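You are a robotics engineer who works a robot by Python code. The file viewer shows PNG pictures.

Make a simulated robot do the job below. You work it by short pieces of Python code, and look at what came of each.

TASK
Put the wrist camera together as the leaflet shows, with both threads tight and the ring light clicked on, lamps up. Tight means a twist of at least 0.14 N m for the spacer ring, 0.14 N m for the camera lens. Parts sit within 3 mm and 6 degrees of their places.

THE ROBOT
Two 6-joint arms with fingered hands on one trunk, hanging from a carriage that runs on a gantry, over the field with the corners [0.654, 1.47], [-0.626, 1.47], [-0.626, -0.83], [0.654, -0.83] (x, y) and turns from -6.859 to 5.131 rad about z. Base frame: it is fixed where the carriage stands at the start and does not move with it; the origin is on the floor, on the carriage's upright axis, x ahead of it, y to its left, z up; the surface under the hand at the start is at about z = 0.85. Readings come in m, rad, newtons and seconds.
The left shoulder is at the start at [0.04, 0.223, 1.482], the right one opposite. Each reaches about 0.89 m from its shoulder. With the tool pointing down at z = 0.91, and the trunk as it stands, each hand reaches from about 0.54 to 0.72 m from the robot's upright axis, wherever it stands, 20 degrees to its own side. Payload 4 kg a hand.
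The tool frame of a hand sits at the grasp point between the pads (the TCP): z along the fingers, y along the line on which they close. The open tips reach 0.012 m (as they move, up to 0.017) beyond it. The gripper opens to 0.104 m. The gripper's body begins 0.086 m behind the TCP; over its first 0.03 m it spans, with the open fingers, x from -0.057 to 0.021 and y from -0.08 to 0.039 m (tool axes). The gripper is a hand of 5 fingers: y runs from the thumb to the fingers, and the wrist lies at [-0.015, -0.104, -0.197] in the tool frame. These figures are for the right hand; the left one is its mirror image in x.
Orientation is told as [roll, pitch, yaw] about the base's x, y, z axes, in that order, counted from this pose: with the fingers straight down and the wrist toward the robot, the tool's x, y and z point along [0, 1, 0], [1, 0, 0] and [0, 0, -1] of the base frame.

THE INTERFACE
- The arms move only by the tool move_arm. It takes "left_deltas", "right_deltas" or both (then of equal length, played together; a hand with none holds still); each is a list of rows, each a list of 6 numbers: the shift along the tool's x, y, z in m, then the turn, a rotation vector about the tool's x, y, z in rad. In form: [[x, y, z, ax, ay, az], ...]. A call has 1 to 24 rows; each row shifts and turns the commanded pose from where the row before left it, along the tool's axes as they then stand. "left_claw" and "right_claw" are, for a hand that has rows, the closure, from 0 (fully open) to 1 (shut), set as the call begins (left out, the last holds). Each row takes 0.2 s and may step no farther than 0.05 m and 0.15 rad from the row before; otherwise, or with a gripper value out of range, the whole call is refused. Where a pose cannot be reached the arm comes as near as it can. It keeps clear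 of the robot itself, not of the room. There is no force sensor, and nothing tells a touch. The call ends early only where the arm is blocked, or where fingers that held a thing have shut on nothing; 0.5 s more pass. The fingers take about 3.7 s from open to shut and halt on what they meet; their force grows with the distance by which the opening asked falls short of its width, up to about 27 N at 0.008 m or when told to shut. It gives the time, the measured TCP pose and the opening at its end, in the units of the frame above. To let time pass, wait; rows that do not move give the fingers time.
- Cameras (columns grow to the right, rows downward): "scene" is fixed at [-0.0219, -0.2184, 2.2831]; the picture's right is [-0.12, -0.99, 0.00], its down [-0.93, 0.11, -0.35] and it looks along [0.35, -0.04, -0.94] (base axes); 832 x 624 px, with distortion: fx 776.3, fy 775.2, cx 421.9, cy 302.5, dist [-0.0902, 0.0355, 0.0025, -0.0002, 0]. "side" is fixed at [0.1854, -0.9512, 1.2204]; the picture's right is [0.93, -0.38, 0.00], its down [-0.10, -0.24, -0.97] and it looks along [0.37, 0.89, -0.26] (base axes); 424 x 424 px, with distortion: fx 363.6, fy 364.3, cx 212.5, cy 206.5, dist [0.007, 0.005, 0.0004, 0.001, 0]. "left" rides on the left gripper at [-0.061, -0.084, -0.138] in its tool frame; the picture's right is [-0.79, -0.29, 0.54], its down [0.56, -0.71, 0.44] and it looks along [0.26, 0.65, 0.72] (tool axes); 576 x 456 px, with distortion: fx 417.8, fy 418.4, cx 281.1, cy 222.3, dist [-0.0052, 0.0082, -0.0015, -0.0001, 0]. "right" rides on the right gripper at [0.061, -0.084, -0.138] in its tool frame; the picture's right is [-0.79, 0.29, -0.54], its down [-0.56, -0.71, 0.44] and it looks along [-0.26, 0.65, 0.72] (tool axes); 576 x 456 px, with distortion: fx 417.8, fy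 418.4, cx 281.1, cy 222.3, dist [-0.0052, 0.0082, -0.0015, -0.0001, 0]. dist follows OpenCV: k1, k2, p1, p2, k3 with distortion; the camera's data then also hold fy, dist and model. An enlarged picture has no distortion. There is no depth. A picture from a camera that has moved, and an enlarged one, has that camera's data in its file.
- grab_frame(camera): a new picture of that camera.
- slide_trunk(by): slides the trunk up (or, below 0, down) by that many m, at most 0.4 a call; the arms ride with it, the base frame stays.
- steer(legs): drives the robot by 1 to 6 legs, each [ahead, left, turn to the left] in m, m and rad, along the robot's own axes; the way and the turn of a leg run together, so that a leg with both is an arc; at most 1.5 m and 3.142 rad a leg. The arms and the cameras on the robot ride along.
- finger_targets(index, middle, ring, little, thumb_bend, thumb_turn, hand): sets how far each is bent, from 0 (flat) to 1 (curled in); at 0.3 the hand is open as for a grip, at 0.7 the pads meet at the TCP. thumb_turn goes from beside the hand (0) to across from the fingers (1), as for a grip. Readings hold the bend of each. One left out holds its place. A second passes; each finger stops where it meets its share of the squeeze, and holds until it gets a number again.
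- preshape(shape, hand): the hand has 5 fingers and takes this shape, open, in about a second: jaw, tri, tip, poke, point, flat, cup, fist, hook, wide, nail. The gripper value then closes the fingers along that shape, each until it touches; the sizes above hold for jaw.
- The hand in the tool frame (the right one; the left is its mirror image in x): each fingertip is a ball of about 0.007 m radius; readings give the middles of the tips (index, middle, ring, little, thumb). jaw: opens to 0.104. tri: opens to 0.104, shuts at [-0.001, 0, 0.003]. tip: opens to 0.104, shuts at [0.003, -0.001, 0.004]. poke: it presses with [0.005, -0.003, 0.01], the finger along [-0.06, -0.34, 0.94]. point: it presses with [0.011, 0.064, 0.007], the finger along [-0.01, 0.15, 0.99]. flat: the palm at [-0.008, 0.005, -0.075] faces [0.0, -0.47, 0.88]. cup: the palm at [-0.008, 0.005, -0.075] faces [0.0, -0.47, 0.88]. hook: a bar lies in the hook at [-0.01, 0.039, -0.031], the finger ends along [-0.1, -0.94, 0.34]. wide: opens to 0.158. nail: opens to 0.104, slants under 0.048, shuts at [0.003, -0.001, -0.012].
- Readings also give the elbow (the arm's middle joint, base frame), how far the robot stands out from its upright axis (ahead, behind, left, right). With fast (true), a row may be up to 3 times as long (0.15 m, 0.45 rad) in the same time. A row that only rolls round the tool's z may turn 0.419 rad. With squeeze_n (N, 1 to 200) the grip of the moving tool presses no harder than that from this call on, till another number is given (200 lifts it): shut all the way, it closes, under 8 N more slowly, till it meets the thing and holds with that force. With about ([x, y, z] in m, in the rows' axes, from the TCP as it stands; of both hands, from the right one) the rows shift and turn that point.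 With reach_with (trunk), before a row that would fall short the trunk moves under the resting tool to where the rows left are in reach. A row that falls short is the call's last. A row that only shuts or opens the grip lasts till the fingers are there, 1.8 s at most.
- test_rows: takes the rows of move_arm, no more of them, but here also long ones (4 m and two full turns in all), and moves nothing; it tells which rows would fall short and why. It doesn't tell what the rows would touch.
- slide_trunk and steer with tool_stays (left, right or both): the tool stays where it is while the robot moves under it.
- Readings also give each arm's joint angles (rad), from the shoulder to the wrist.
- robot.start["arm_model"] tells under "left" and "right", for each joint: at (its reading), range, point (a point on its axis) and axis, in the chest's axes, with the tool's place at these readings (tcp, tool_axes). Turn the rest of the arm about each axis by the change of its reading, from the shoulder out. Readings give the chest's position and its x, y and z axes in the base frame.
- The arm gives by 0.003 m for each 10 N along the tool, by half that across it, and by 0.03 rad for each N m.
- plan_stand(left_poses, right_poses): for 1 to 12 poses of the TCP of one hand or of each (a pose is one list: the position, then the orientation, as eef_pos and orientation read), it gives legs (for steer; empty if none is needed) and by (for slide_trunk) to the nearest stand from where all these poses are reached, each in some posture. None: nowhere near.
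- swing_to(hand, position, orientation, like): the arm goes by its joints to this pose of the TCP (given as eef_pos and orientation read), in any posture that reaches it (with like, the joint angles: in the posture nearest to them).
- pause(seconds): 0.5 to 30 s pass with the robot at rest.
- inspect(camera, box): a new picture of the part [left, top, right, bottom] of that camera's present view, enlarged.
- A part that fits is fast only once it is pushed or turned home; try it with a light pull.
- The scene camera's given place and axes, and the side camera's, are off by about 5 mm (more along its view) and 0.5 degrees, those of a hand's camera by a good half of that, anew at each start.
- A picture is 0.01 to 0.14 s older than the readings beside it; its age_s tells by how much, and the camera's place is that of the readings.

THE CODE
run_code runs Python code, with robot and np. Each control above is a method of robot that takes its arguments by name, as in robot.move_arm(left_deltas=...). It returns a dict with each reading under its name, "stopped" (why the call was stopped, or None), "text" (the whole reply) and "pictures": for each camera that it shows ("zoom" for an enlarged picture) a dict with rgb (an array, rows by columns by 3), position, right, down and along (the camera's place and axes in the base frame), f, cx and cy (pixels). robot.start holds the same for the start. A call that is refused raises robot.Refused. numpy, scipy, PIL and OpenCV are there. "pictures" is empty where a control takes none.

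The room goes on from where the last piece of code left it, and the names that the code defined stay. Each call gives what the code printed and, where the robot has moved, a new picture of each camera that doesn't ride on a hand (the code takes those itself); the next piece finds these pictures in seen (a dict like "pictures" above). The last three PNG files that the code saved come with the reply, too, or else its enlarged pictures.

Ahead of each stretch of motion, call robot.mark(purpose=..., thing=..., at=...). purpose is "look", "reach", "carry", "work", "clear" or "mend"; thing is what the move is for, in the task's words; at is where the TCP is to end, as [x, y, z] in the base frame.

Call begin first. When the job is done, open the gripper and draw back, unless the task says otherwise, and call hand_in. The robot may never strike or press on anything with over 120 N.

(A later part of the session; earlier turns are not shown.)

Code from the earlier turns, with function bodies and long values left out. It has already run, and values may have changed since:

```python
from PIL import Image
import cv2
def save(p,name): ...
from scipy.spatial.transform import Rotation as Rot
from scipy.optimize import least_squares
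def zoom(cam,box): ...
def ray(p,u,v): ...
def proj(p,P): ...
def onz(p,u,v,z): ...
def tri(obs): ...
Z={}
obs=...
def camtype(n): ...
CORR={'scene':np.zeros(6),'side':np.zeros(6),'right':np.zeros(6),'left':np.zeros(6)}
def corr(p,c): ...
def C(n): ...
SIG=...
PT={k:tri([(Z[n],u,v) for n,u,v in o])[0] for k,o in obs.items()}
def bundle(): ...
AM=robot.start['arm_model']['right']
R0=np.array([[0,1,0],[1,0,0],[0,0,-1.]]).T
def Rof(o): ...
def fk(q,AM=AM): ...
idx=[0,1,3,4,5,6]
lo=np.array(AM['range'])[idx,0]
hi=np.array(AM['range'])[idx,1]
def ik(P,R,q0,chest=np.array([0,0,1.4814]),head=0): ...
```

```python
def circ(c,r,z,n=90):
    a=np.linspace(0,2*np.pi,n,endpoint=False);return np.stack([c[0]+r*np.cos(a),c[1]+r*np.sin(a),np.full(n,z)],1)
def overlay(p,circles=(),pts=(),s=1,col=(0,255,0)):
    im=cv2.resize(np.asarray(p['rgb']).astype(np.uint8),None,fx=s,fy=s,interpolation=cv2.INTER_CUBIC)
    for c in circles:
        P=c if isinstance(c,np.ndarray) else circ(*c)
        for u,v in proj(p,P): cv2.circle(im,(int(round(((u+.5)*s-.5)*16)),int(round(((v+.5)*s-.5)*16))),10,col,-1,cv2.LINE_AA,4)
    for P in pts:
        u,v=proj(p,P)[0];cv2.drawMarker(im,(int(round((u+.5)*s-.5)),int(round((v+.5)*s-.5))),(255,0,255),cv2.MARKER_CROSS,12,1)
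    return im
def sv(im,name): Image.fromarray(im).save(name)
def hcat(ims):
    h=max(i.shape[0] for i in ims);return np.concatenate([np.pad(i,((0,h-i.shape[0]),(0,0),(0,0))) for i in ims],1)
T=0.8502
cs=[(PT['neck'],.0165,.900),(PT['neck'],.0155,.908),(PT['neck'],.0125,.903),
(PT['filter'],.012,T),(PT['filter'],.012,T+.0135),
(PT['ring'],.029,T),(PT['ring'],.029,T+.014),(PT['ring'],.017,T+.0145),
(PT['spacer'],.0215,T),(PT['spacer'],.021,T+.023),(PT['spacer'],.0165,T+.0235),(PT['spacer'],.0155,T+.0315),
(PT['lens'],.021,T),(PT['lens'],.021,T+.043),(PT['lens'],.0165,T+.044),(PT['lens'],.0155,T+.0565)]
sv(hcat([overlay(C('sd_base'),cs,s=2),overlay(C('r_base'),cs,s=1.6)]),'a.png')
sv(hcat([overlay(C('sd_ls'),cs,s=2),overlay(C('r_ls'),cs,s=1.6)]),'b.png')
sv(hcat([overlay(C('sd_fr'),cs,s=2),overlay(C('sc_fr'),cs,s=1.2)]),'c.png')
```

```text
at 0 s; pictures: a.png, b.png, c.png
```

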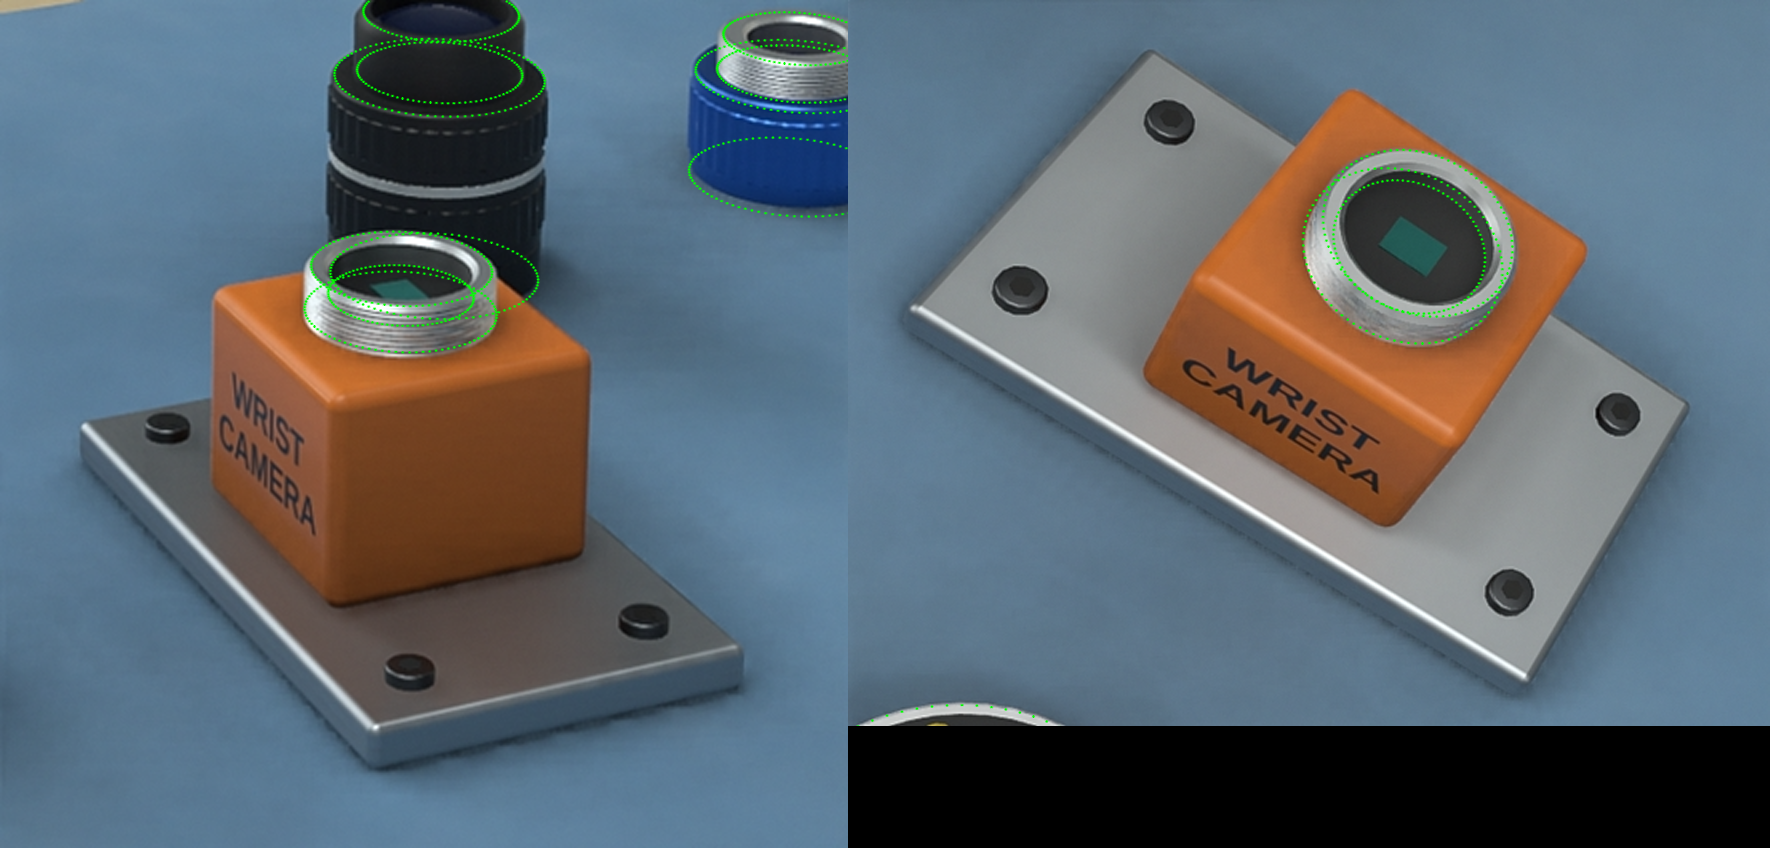

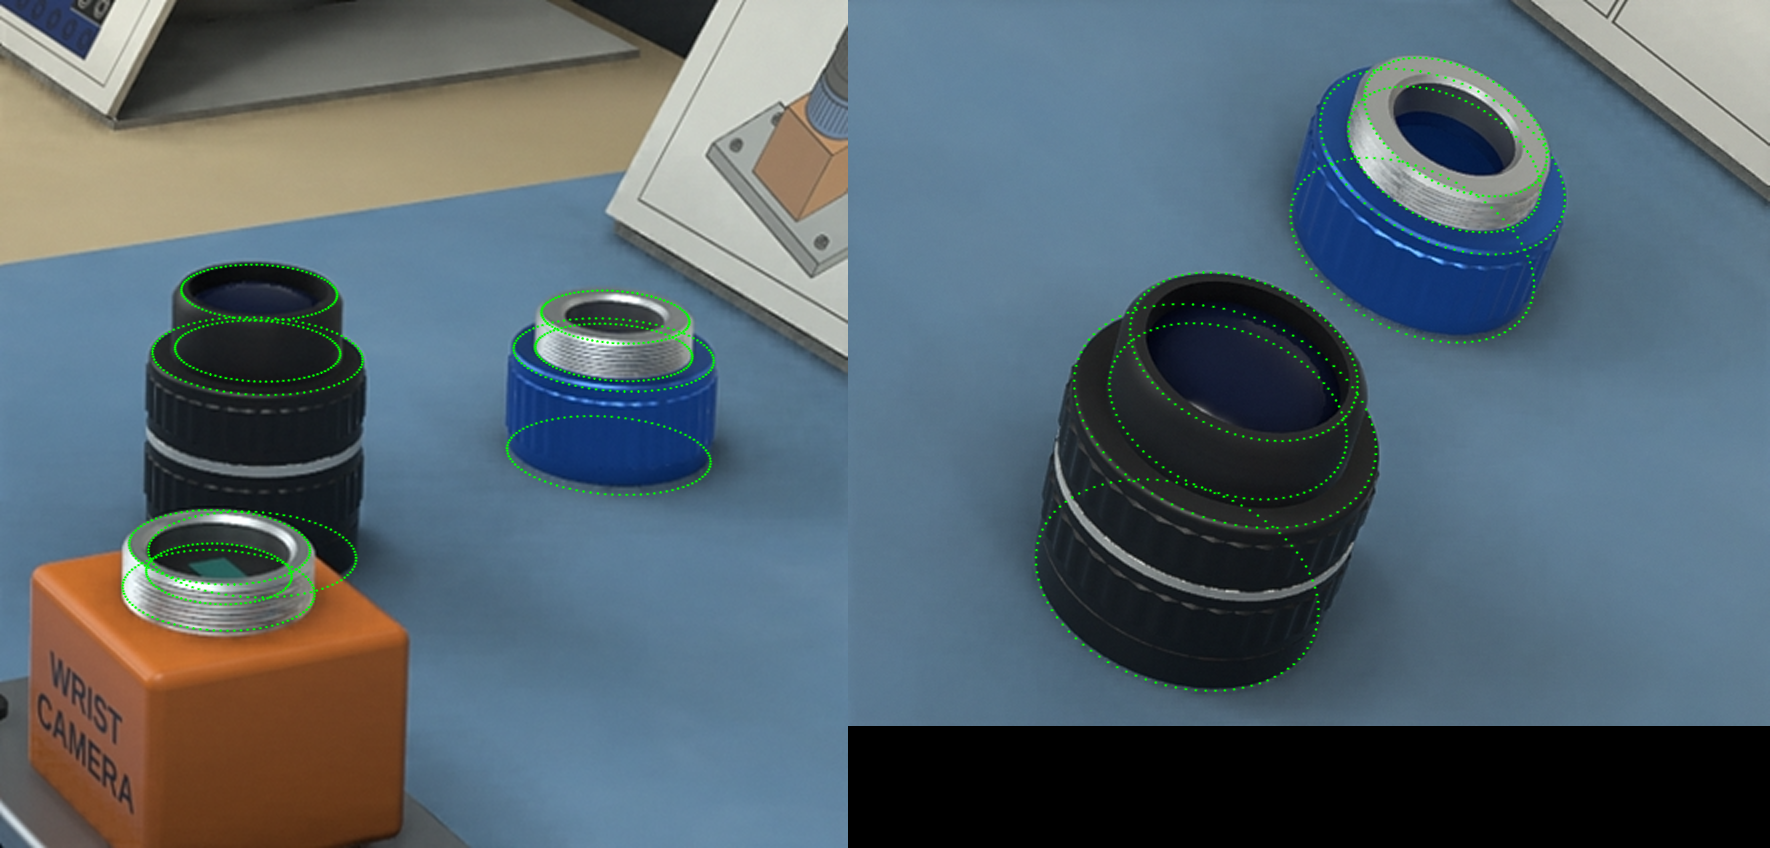

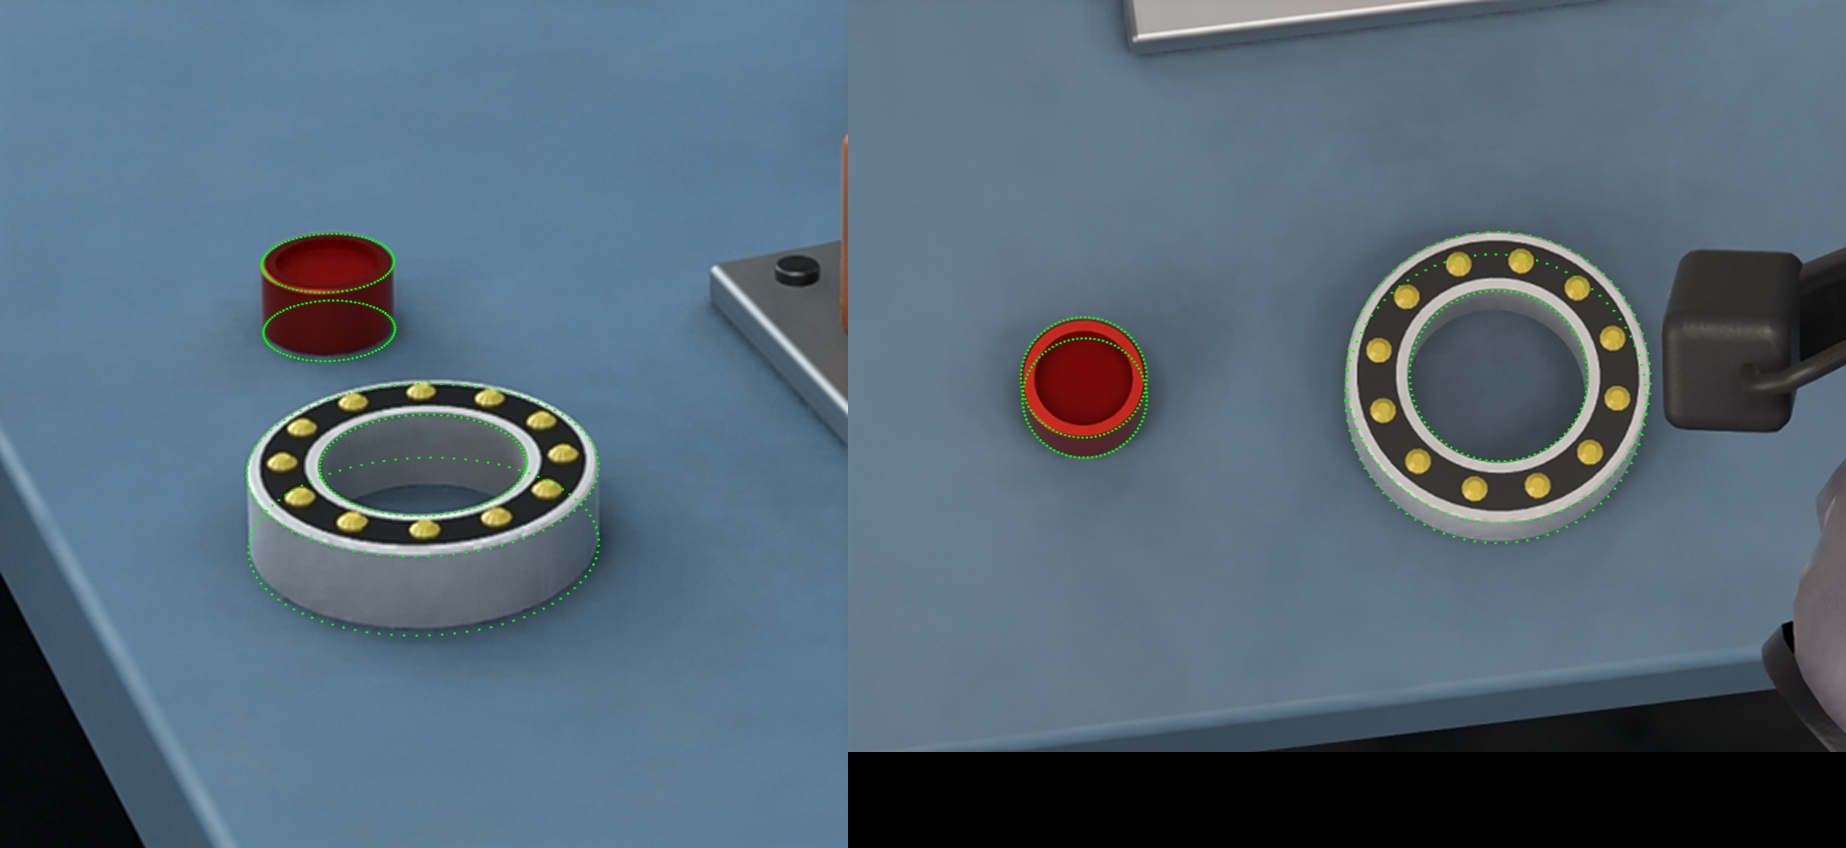

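```python
CMD={'p':np.array([0.3827,-0.3987,1.0946]),'R':Rof([0,0,0])}
LAST={'r':robot.start}
def Ry(deg,roll=0,pitch=0): return Rof([np.radians(roll),np.radians(pitch),np.radians(deg)])
def rows_for(poses,p=None,R=None):
    p=CMD['p'].copy() if p is None else p;R=CMD['R'].copy() if R is None else R;rows=[]
    for P,Q in poses:
        rows.append([float(v) for v in np.concatenate([R.T@(P-p),Rot.from_matrix(R.T@Q).as_rotvec()])]);p,R=P,Q
    return rows
def ease(n,a=0.3):
    t=(np.arange(n*20)+.5)/(n*20);v=np.minimum(1,np.minimum(t,1-t)/a);s=np.cumsum(v);return (s/s[-1])[19::20]
def path(P,Q=None,via=(),n=None,v=0.03,w=0.11,p0=None,R0_=None):
    from scipy.special import comb
    p0=CMD['p'] if p0 is None else p0;Ra=CMD['R'] if R0_ is None else R0_
    Q=Ra if Q is None else Q
    ctrl=np.array([p0]+[np.array(x,float) for x in via]+[np.array(P,float)]);m=len(ctrl)-1
    t=np.linspace(0,1,300)[:,None];B=sum(comb(m,i)*t**i*(1-t)**(m-i)*ctrl[i] for i in range(m+1))
    L=np.concatenate([[0],np.cumsum(np.linalg.norm(np.diff(B,axis=0),axis=1))])+np.linspace(0,1e-9,300)
    rv=Rot.from_matrix(Ra.T@Q).as_rotvec()
    if n is None: n=int(max(2,np.ceil(max(L[-1]/v,np.linalg.norm(rv)/w)/0.7)))
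    return [(np.array([np.interp(s*L[-1],L,B[:,k]) for k in range(3)]),Ra@Rot.from_rotvec(rv*s).as_matrix()) for s in ease(n)]
def show(r):
    print('t',r['time_s'],'stop',r['stopped'],'pos',r['right_eef_pos'],'ori',r['right_orientation'],'w',r['right_grip_width'],'| err mm',((np.array(r['right_eef_pos'])-CMD['p'])*1000).round(1),'mrad',(Rot.from_matrix(Rof(r['right_orientation'])@CMD['R'].T).as_rotvec()*1000).round(0))
    print('  tips',r['right_fingertips'],'bend',r['right_bend'],'chest',r['chest position'])
def run(poses,claw=None,quiet=False,**kw):
    for i in range(0,len(poses),24):
        ch=poses[i:i+24];a=dict(right_deltas=rows_for(ch),**kw)
        if claw is not None and i==0:a['right_claw']=float(claw)
        r=robot.move_arm(**a);CMD['p'],CMD['R']=ch[-1][0].copy(),ch[-1][1].copy();LAST['r']=r
        if not quiet or r['stopped']:show(r)
        if r['stopped']:
            print(r['text']);CMD['p']=np.array(r['right_eef_pos']);CMD['R']=Rof(r['right_orientation']);break
    return r
def hold(n=1): return [(CMD['p'].copy(),CMD['R'].copy())]*n
def test(poses): print(robot.test_rows(right_deltas=rows_for(poses))['text'])
N=PT['neck']
test([(np.array([N[0],N[1],0.915]),Ry(y)) for y in (0,45,90,45,0,-45,-90)])
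test([(np.array([0.413,-0.251,0.862]),Ry(20)),(np.array([0.6756,-0.2027,0.866]),Ry(20)),(np.array([0.6756,-0.2027,0.866]),Ry(50)),(np.array([0.581,-0.219,0.885]),Ry(50))])
robot.mark(purpose='reach',thing='red filter',at=[0.413,-0.251,0.864])
r=robot.preshape(shape='tri',hand='right');show(r)
F=PT['filter']
r=run(path([F[0],F[1],0.915],Ry(20),via=[[F[0],F[1],1.03]]),claw=0.5)
print(r['pictures'].keys())
p=robot.grab_frame(camera='right')['pictures']['right'];Z['r_1']=p;save(p,'a.png')
```

```text
every row is in reach
right fingertips at the last pose, as now bent (base frame): [[0.527, -0.386, 0.912], [0.506, -0.387, 0.911], [0.485, -0.387, 0.915], [0.461, -0.383, 0.933], [0.516, -0.269, 0.913]]
right hand would fall short: row 2, 3, 4 (row 2: the arm is stretched; short by 0.033 m and 0.0 rad; another posture of the arm reaches the last pose; with reach_with the robot looks for a place from which the rows are in reach)
right fingertips at the last pose, as now bent (base frame): [[0.61, -0.167, 0.882], [0.627, -0.18, 0.881], [0.643, -0.193, 0.885], [0.658, -0.212, 0.903], [0.543, -0.264, 0.883]]
t 0.9 stop None pos [0.3824, -0.399, 1.095] ori [0.0, 0.0, -0.001] w 0.1041 | err mm [-0.3 -0.3  0.4] mrad [ 0.  0. -1.]
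  tips [[0.0109, 0.0578, 0.003], [-0.0099, 0.0584, 0.0038], [-0.0257, -0.0076, -0.0502], [-0.0414, -0.0107, -0.0554], [0.0, -0.0593, 0.002]] bend [0.3, 0.3, 0.92, 0.92, 0.3, 0.98] chest [0.0002, -0.0002, 1.4814]
t 3.7 stop None pos [0.4129, -0.2514, 0.9156] ori [0.002, 0.0, 0.346] w 0.0509 | err mm [-0.2 -0.1  0.6] mrad [ 2.  1. -3.]
  tips [[0.0079, 0.0335, 0.0046], [-0.01, 0.0335, 0.0035], [-0.0258, -0.0068, -0.0554], [-0.0426, -0.0102, -0.0622], [0.0003, -0.0333, 0.0029]] bend [0.5, 0.5, 0.95, 0.96, 0.5, 1.0] chest [0.0003, -0.0002, 1.4814]
dict_keys([])
at 4 s; pictures: scene, side, a.png
```

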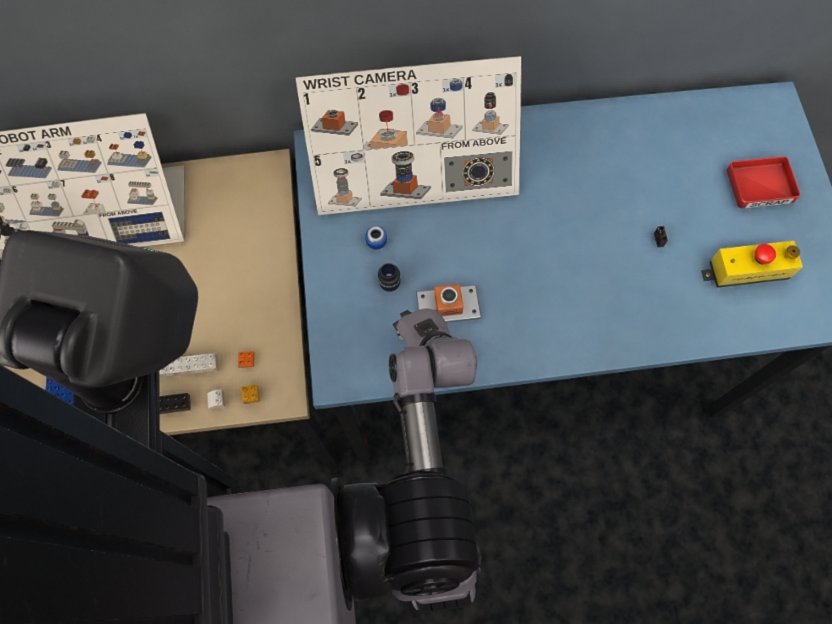

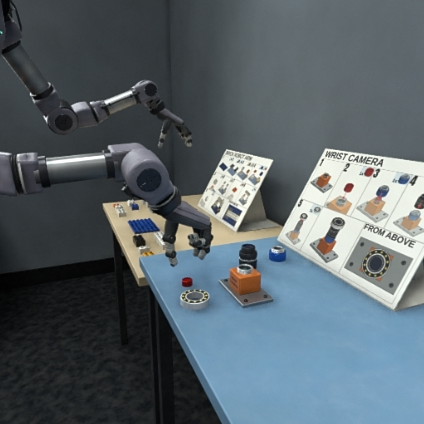

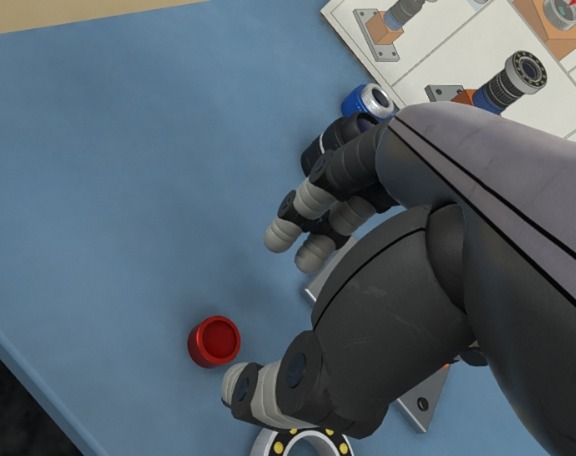

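```python
def tips(r=None):
    r=r or LAST['r'];R=Rof(r['right_orientation']);return np.array(r['right_eef_pos'])+np.array(r['right_fingertips'])@R.T
def ball(p,c,rad=0.007,n=40):
    d=c-p['position'];d/=np.linalg.norm(d);a=np.cross(d,[0,0,1.]);a/=np.linalg.norm(a);b=np.cross(d,a);t=np.linspace(0,2*np.pi,n,endpoint=False)[:,None]
    return c+rad*(np.cos(t)*a+np.sin(t)*b)
def zat(cam,P,half,name):
    base=robot.grab_frame(camera=cam)['pictures'][cam]
    u,v=proj(corr(base,CORR[cam]),P)[0];H,W=base['rgb'].shape[:2];hh=half*H/W
    u=np.clip(u,half,W-half);v=np.clip(v,hh,H-hh)
    Z[name]=zoom(cam,[u-half,v-hh,u+half,v+hh]);return C(name)
tp=tips();TIP1=tp.copy()
a=zat('side',[0.413,-0.251,0.892],35,'sd_1')
b=zat('right',(tp[0]+tp[1])/2,60,'r_1t')
c=zat('right',PT['filter'],70,'r_1f')
d=zat('right',PT['spacer'],60,'r_1s')
e=zat('right',PT['S4'],60,'r_1b')
sv(overlay(a,[ball(a,t) for t in tp[[0,1,4]]],s=2),'a.png')
sv(hcat([overlay(b,[ball(b,t) for t in tp[[0,1,4]]],s=1.5),overlay(c,[(PT['filter'],.0118,.8636),(PT['filter'],.0118,.8515),ball(c,tp[4])],s=1.5)]),'b.png')
sv(hcat([overlay(d,[(PT['spacer'],.0155,PT['spacer'][2])],s=1.5),overlay(e,pts=[PT['S4']],s=1.5)]),'c.png')
```

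```text
at 4 s; pictures: a.png, b.png, c.png
```

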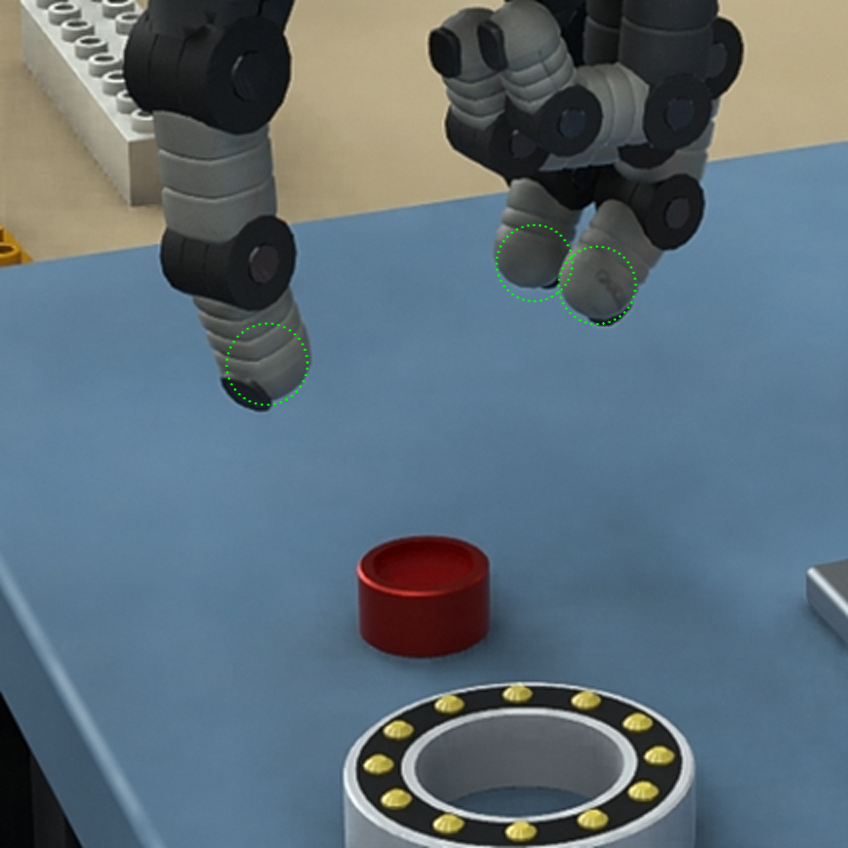

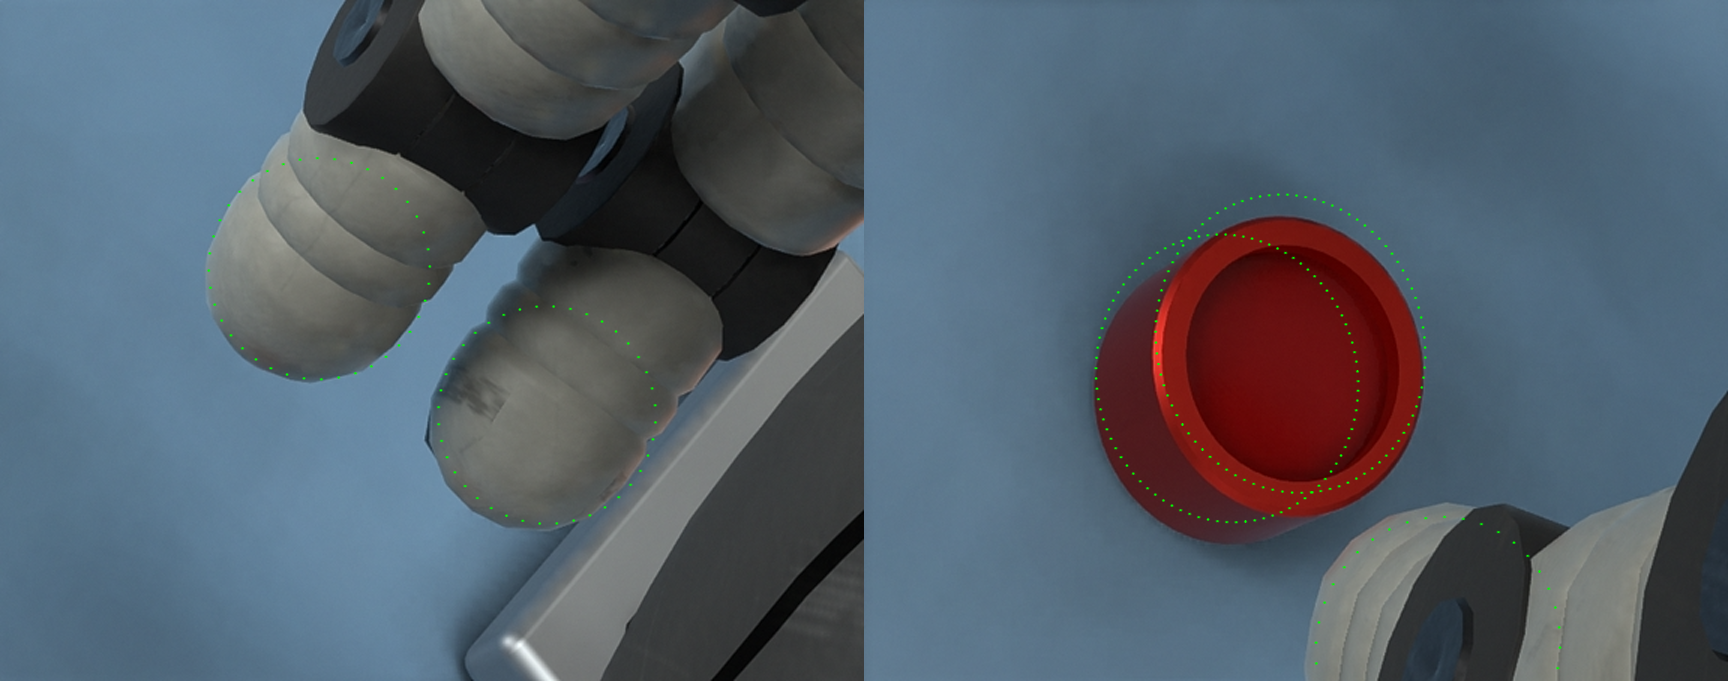

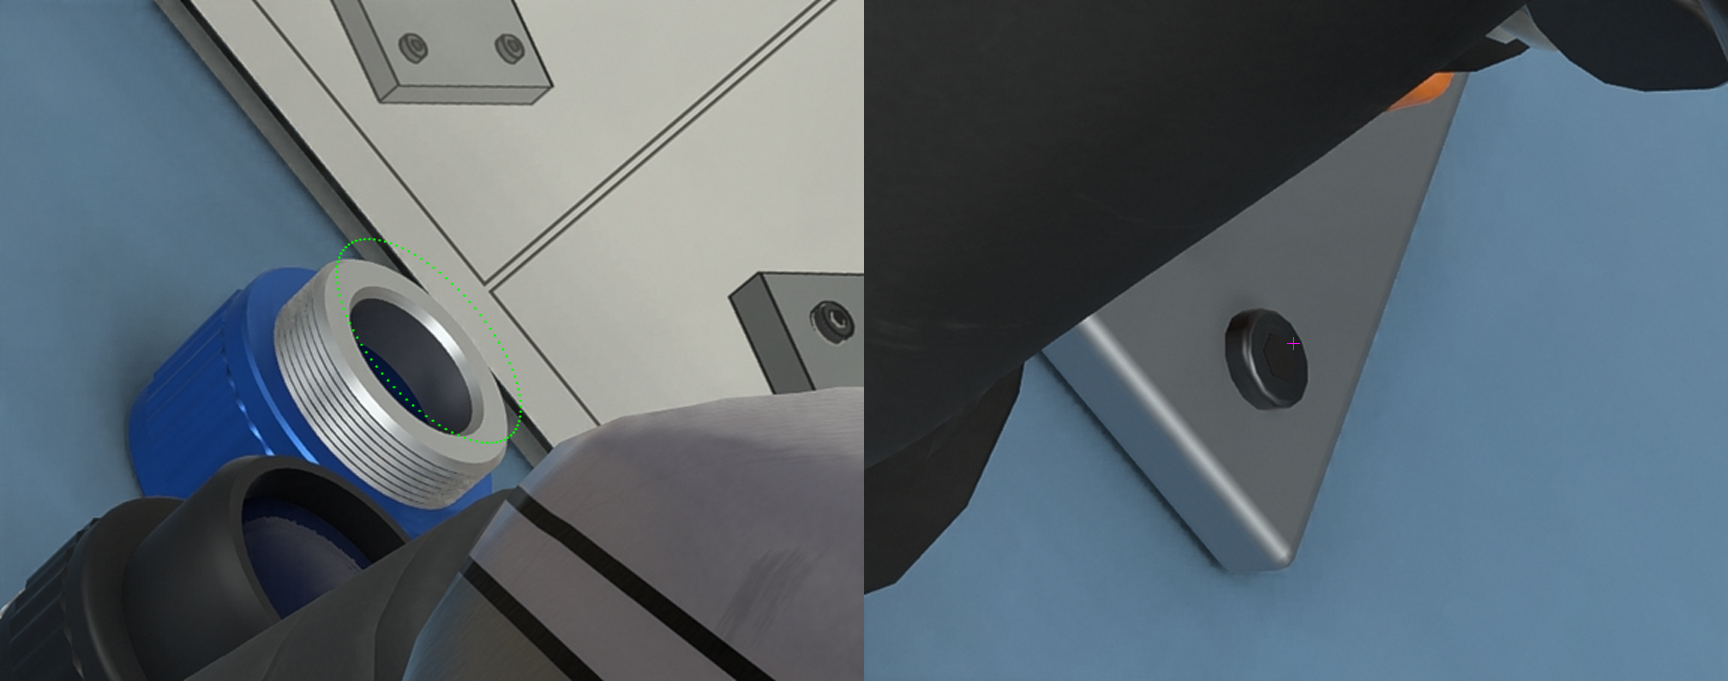

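```python
def addd(k,n,du,dv):
    u,v=proj(C(n),PT[k])[0];obs.setdefault(k,[]).append((n,u+du,v+dv))
addd('filter','r_1f',-2.5/1.5,23/1.5);addd('spacer','r_1s',-14/1.5,20/1.5);addd('S4','r_1b',-13/1.5,14/1.5)
PRI={}
for nm,i,dr,ds in (('t1i',0,('r_1t',-2,.7),(0,-5)),('t1m',1,('r_1t',-4,2),(0,-1.5)),('t1t',4,('r_1f',-4,-1),(0.5,-0.5))):
    PT[nm]=TIP1[i].copy();PRI[nm]=(TIP1[i].copy(),0.0008);addd(nm,*dr);addd(nm,'sd_1',*ds)
def pose_id(n):
    if camtype(n)!='right':return None
    return tuple(np.round(Z[n]['position'],3))
def bundle(verbose=True):
    keys=list(obs); cams=['scene','side','right']
    names=sorted({n for k in keys for n,_,_ in obs[k]});pid=sorted({pose_id(n) for n in names if pose_id(n)})
    npz=len(pid);SP=np.array([.0003]*3+[.001]*3)
    def f(x):
        cc={c:x[6*i:6*i+6] for i,c in enumerate(cams)};pp=x[18:18+6*npz].reshape(-1,6); P=dict(zip(keys,x[18+6*npz:].reshape(-1,3)))
        res=[cc[c]/SIG[c] for c in cams]+[(pp/SP).ravel()]
        cache={n:corr(Z[n],cc[camtype(n)]+(pp[pid.index(pose_id(n))] if pose_id(n) else 0)) for n in names}
        for k in keys:
            for n,u,v in obs[k]:
                res.append((proj(cache[n],P[k])[0]-[u,v])/(2.5 if k in PRI else 1.2))
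            if k in PRI:res.append((P[k]-PRI[k][0])/PRI[k][1])
        res.append([(P['S1'][2]-P[s][2])/0.0002 for s in('S2','S3','S4')])
        res.append((P['sensor'][:2]-P['neck'][:2])/0.0002)
        res.append((np.mean([P[s][:2] for s in('S1','S2','S3','S4')],0)-P['neck'][:2])/0.0001)
        return np.concatenate(res)
    x0=np.concatenate([CORR[c] for c in cams]+[np.zeros(6*npz)]+[PT[k] for k in keys])
    s=least_squares(f,x0,x_scale=0.001);sd=np.sqrt(np.diag(np.linalg.pinv(s.jac.T@s.jac)))
    for i,c in enumerate(cams): CORR[c]=s.x[6*i:6*i+6]; print(c,CORR[c].round(4))
    for k,P,e in zip(keys,s.x[18+6*npz:].reshape(-1,3),sd[18+6*npz:].reshape(-1,3)):
        PT[k]=P
        if verbose:print(k,P.round(4),(e*1000).round(1))
    print('cost',s.cost,len(s.fun)-len(s.x))
bundle()
```

```text
scene [-0.001  -0.0012 -0.0004  0.0058 -0.0038  0.0007]
side [ 0.0009 -0.0027 -0.003  -0.0008  0.0017  0.0028]
right [-0.0003  0.0003 -0.0002 -0.0023  0.0023 -0.0051]
S1 [ 0.5371 -0.2818  0.8603] [0.8 0.7 0.8]
S2 [ 0.4932 -0.2819  0.8604] [0.7 0.6 0.8]
S3 [ 0.5373 -0.3777  0.8603] [0.8 0.7 0.8]
S4 [ 0.4935 -0.3777  0.8603] [0.7 0.7 0.8]
sensor [ 0.5153 -0.3298  0.9023] [0.8 0.6 1. ]
neck [ 0.5153 -0.3297  0.907 ] [0.7 0.6 0.8]
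spacer [ 0.6757 -0.2036  0.8796] [1.1 0.8 1. ]
lens [ 0.5807 -0.2202  0.9055] [0.9 0.7 0.9]
filter [ 0.4123 -0.2529  0.8631] [0.6 0.5 0.8]
ring [ 0.4026 -0.3314  0.8648] [0.6 0.6 0.9]
t1i [ 0.4417 -0.2326  0.9113] [0.6 0.5 0.6]
t1m [ 0.4479 -0.2495  0.912 ] [0.6 0.5 0.6]
t1t [ 0.3816 -0.2624  0.9124] [0.5 0.5 0.6]
cost 9.302568710964367 49
at 4 s; pictures: none, as the robot has not moved
```

```python
def tcp_for(xy,z,R,off=(-0.001,0,0)):
    return np.array([xy[0],xy[1],z])-R@np.array(off)
P=tcp_for(PT['filter'],0.8627,Ry(20))
robot.mark(purpose='reach',thing='red filter',at=P.tolist())
run(path(P,n=6),claw=0.62)
r=run(hold(1),claw=1.0,squeeze_n=8)
tp=tips()
a=zat('side',[0.413,-0.251,0.872],35,'sd_2');b=zat('right',PT['filter'],90,'r_2')
sv(hcat([overlay(a,[ball(a,t) for t in tp[[0,1,4]]],s=1.6),overlay(b,[(PT['filter'],.0118,.8628),(PT['filter'],.0118,.8506)],s=1.5)]),'a.png')
```

```text
t 5.2 stop None pos [0.4119, -0.2517, 0.8626] ori [0.002, 0.0, 0.346] w 0.039 | err mm [-0.   0.2 -0.1] mrad [ 2.  1. -3.]
  tips [[0.0082, 0.0275, 0.0042], [-0.0098, 0.0268, 0.0035], [-0.0258, -0.0068, -0.0554], [-0.0426, -0.0102, -0.0622], [-0.0005, -0.0285, 0.0037]] bend [0.55, 0.55, 0.95, 0.96, 0.55, 1.0] chest [0.0002, -0.0002, 1.4814]
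t 6.9 stop None pos [0.4116, -0.2519, 0.8626] ori [0.002, 0.0, 0.346] w 0.0187 | err mm [-0.3  0.  -0.1] mrad [ 2.  1. -3.]
  tips [[0.0073, 0.0159, 0.0041], [-0.0101, 0.0151, 0.0042], [-0.0259, -0.0072, -0.059], [-0.0422, -0.0097, -0.0643], [0.0006, -0.017, 0.0028]] bend [0.64, 0.64, 0.98, 0.99, 0.63, 1.0] chest [0.0002, -0.0002, 1.4814]
at 7 s; pictures: scene, side, a.png
```

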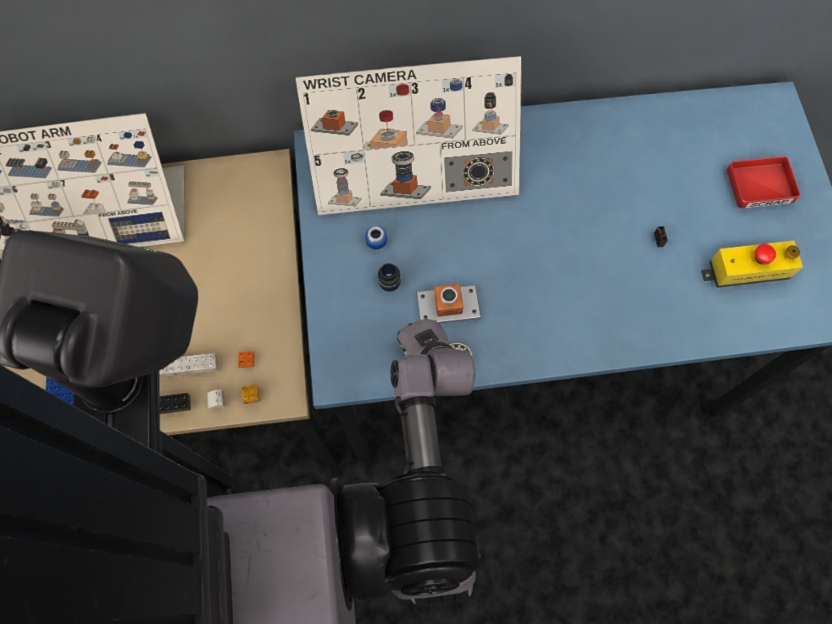

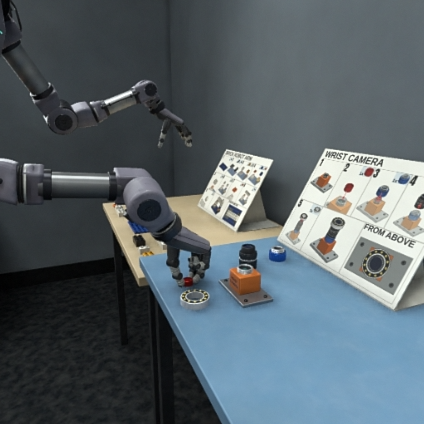

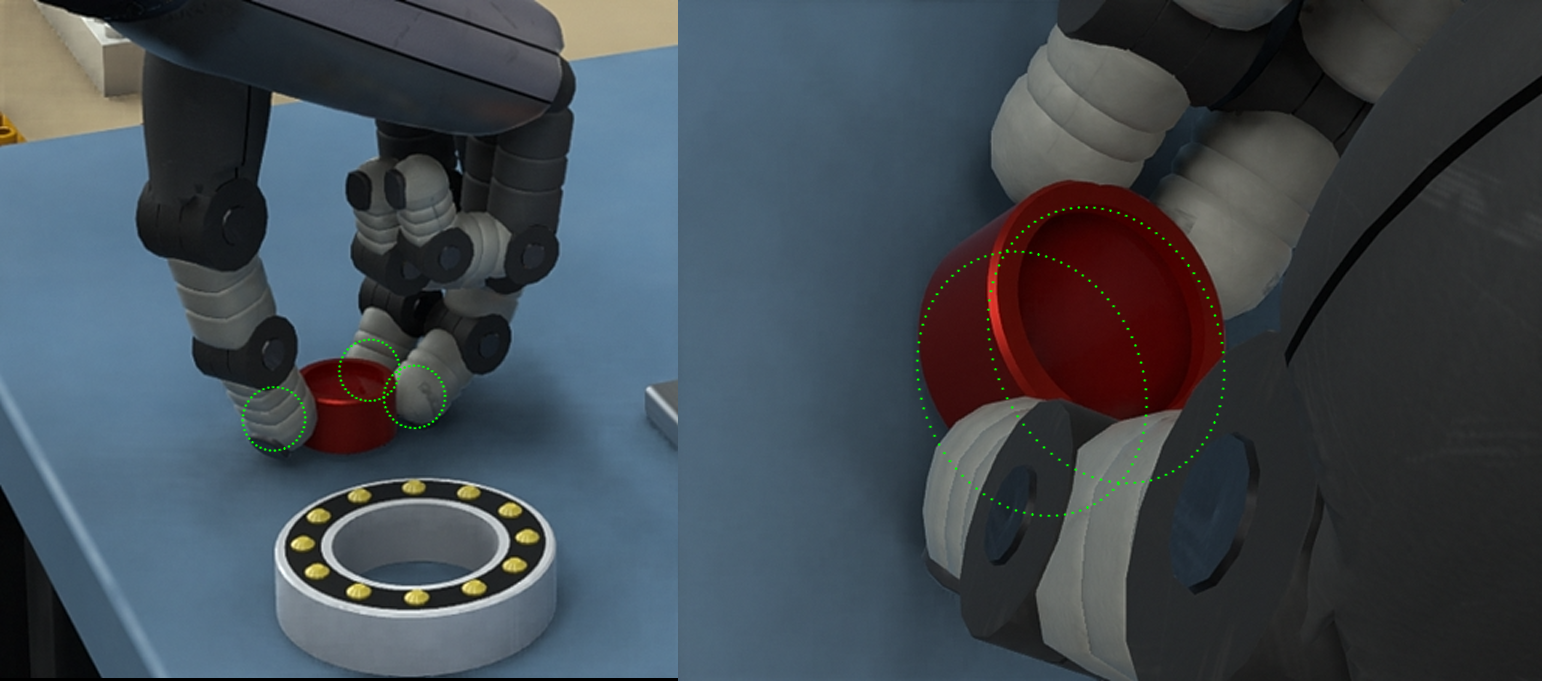

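```python
N=PT['neck'];P=tcp_for(N,0.934,Ry(20));p0=CMD['p']
robot.mark(purpose='carry',thing='red filter',at=[P[0],P[1],0.917])
r=run(path(P,via=[[p0[0],p0[1],0.94],[p0[0]+.02,p0[1]-.015,0.97],[P[0],P[1],0.97]],v=0.022))
tp=tips();TIP3=tp.copy()
a=zat('side',[N[0],N[1],0.905],35,'sd_3');b=zat('right',[N[0],N[1],0.915],100,'r_3')
Z['r_3w']=robot.grab_frame(camera='right')['pictures']['right']
cs=[(N,.0155,N[2]),(N,.0118,0.934),(N,.0118,0.9218)]
sv(hcat([overlay(a,cs,s=2),overlay(b,cs,s=1.8)]),'a.png');sv(overlay(C('r_3w'),pts=[PT[s] for s in('S1','S2','S3','S4')],s=1.5),'b.png')
```

```text
t 9.2 stop stopped in row 9 (right hand): the held thing left the tool; the commanded pose is now the measured one pos [0.4687, -0.2964, 0.9568] ori [0.002, 0.002, 0.346] w 0.0 | err mm [-46.2  32.4  22.8] mrad [ 1.  3. -3.]
  tips [[0.0059, 0.0065, 0.0038], [-0.01, 0.0068, 0.0037], [-0.0258, -0.0074, -0.0552], [-0.0418, -0.0093, -0.0616], [0.0001, -0.0064, 0.0032]] bend [0.7, 0.7, 0.95, 0.96, 0.71, 1.0] chest [0.0, -0.0001, 1.4814]
time_s: 9.2
left_eef_pos: [0.5917, 0.4247, 1.0952]
left_orientation: [0.002, 0.001, 0.002]
left_grip_width: 0.1035
left_shape: jaw
left_bend: [0.3, 0.3, 0.3, 0.3, 0.3, 0.98]
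left_fingertips: [[-0.0108, 0.0583, 0.0032], [0.0102, 0.0597, 0.0034], [0.0309, 0.059, -0.0001], [0.0546, 0.0552, -0.0174], [0.0005, -0.0591, 0.0017]]
left_joint angles: [0.401, 0.415, 0.0, 1.545, 0.415, -1.304, -0.01]
left_elbow: [0.1894, 0.3618, 1.2061]
right_eef_pos: [0.4687, -0.2964, 0.9568]
right_orientation: [0.002, 0.002, 0.346]
right_grip_width: 0.0
right_shape: tri
right_bend: [0.7, 0.7, 0.95, 0.96, 0.71, 1.0]
right_fingertips: [[0.0059, 0.0065, 0.0038], [-0.01, 0.0068, 0.0037], [-0.0258, -0.0074, -0.0552], [-0.0418, -0.0093, -0.0616], [0.0001, -0.0064, 0.0032]]
right_joint angles: [-0.023, 0.201, 0.0, 1.768, 0.407, -1.127, -0.333]
right_elbow: [0.0629, -0.2908, 1.1442]
right joints allow a turn about the tool's z of: [2.793, -1.745]
trunk travel left (down, up): [-0.655, 0.145]
robot x, y, heading: [-0.0016, 0.0012, 0.001]
stands out: [0.668, 0.094, 0.488, 0.389]
chest position: [0.0, -0.0001, 1.4814]
chest axes: [[1.0, 0.0, -0.0003], [0.0, 1.0, 0.0001], [0.0003, -0.0001, 1.0]]
stopped in row 9 (right hand): the held thing left the tool; the commanded pose is now the measured one
at 9 s; pictures: scene, side, a.png, b.png
```

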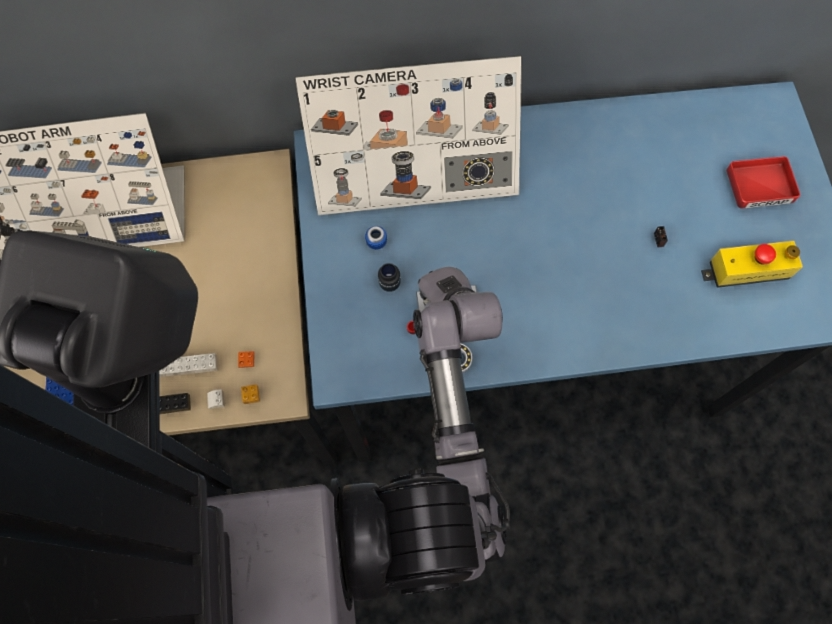

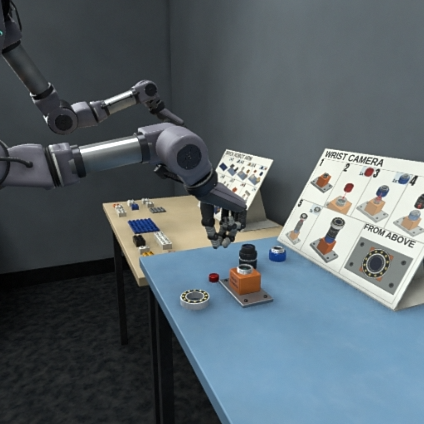

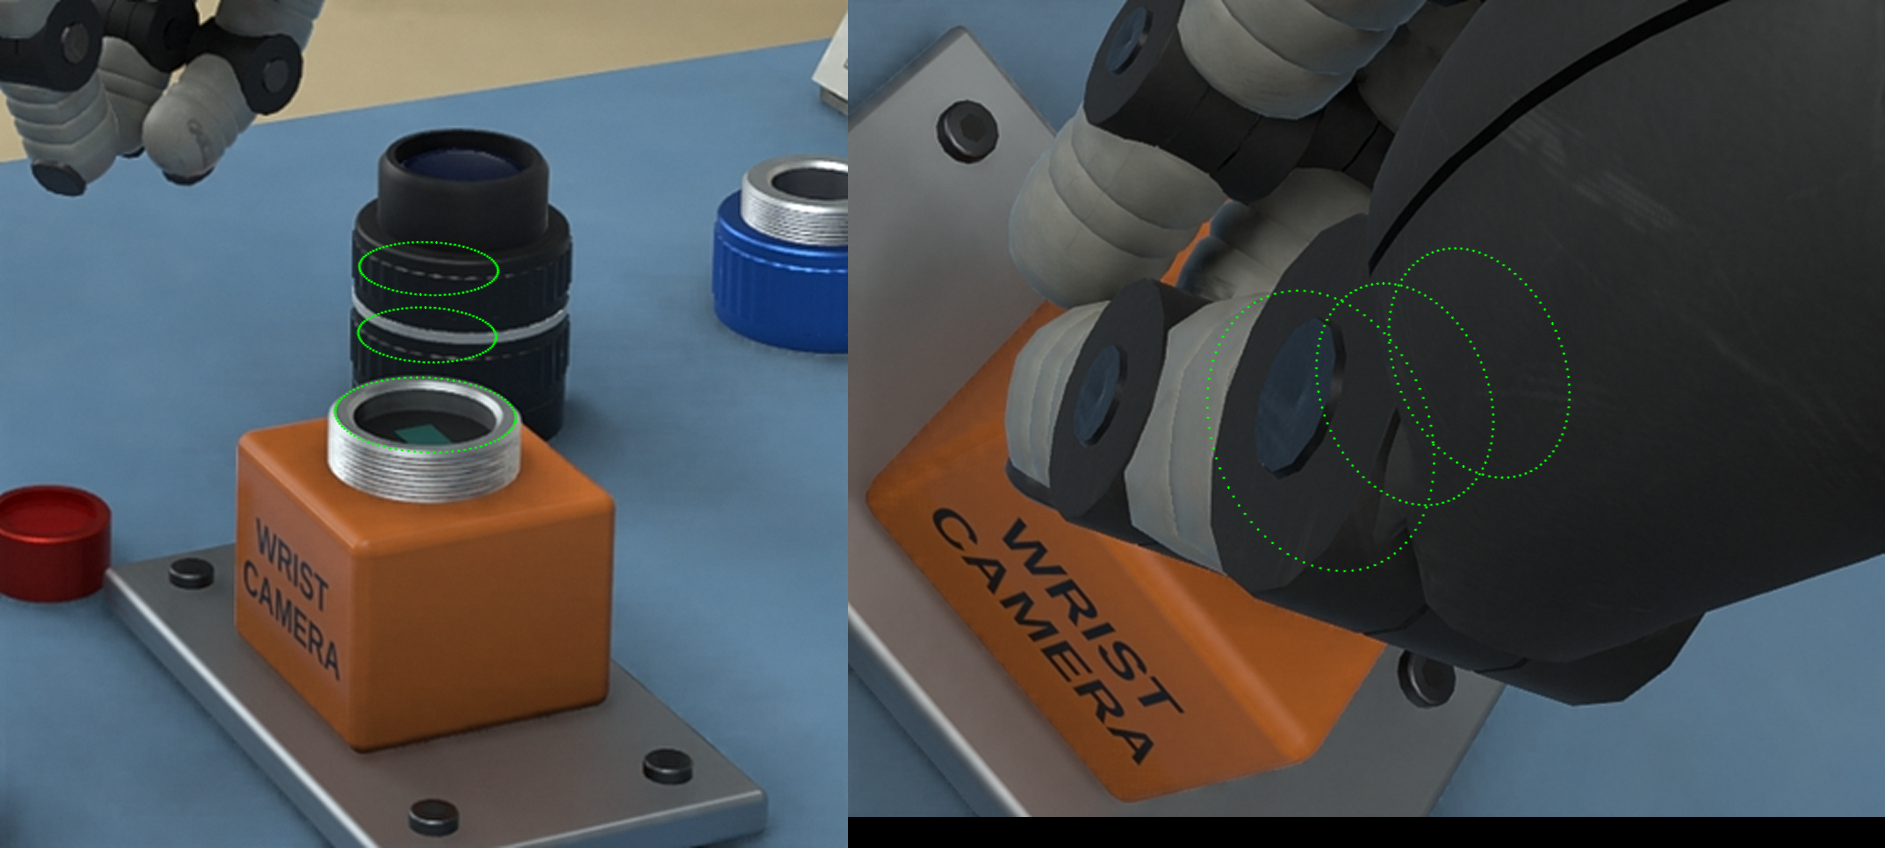

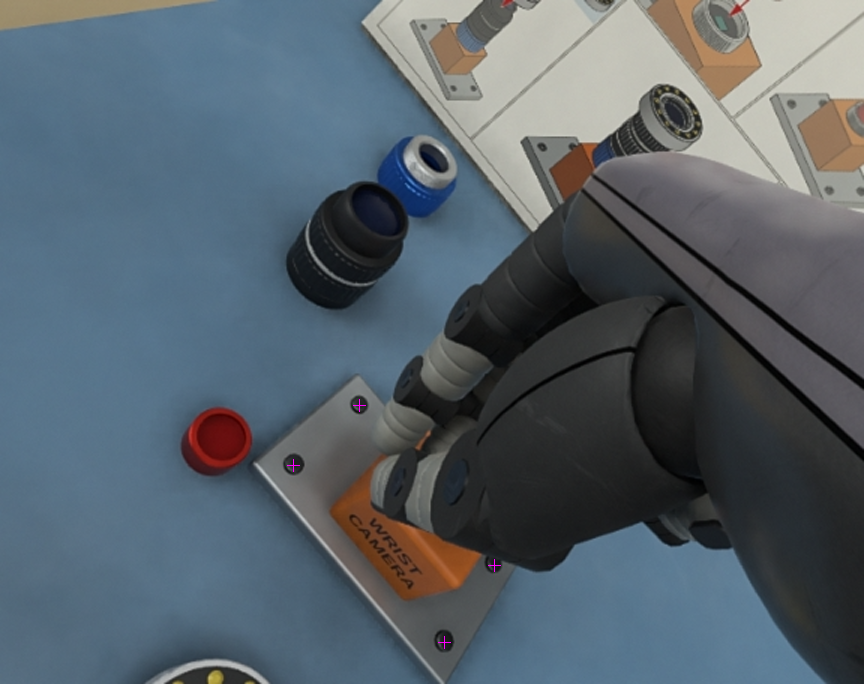

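```python
F2=onz(C('r_3w'),221/1.5,437/1.5,0.8628);print(F2)
a=zat('side',F2,25,'sd_3f');b=zat('right',F2,45,'r_3f');c=zat('scene',F2,50,'sc_3f')
cs=[(F2,.0118,.8628),(F2,.0118,.8506)]
sv(hcat([overlay(a,cs,s=1.5),overlay(b,cs,s=1.5)]),'a.png')
cs=[(PT['filter'],.0118,.8628),(PT['filter'],.0118,.8506)]
im=overlay(C('sd_2'),cs,s=5)[800:1550,600:1650];im0=overlay(C('sd_2'),[],s=5)[800:1550,600:1650]
g=lambda im,gam=0.6:(255*(im/255.)**gam).astype(np.uint8)
sv(np.concatenate([g(im),g(im0)]),'b.png')
```

```text
[ 0.47646876 -0.2552091   0.8628    ]
at 9 s; pictures: a.png, b.png
```

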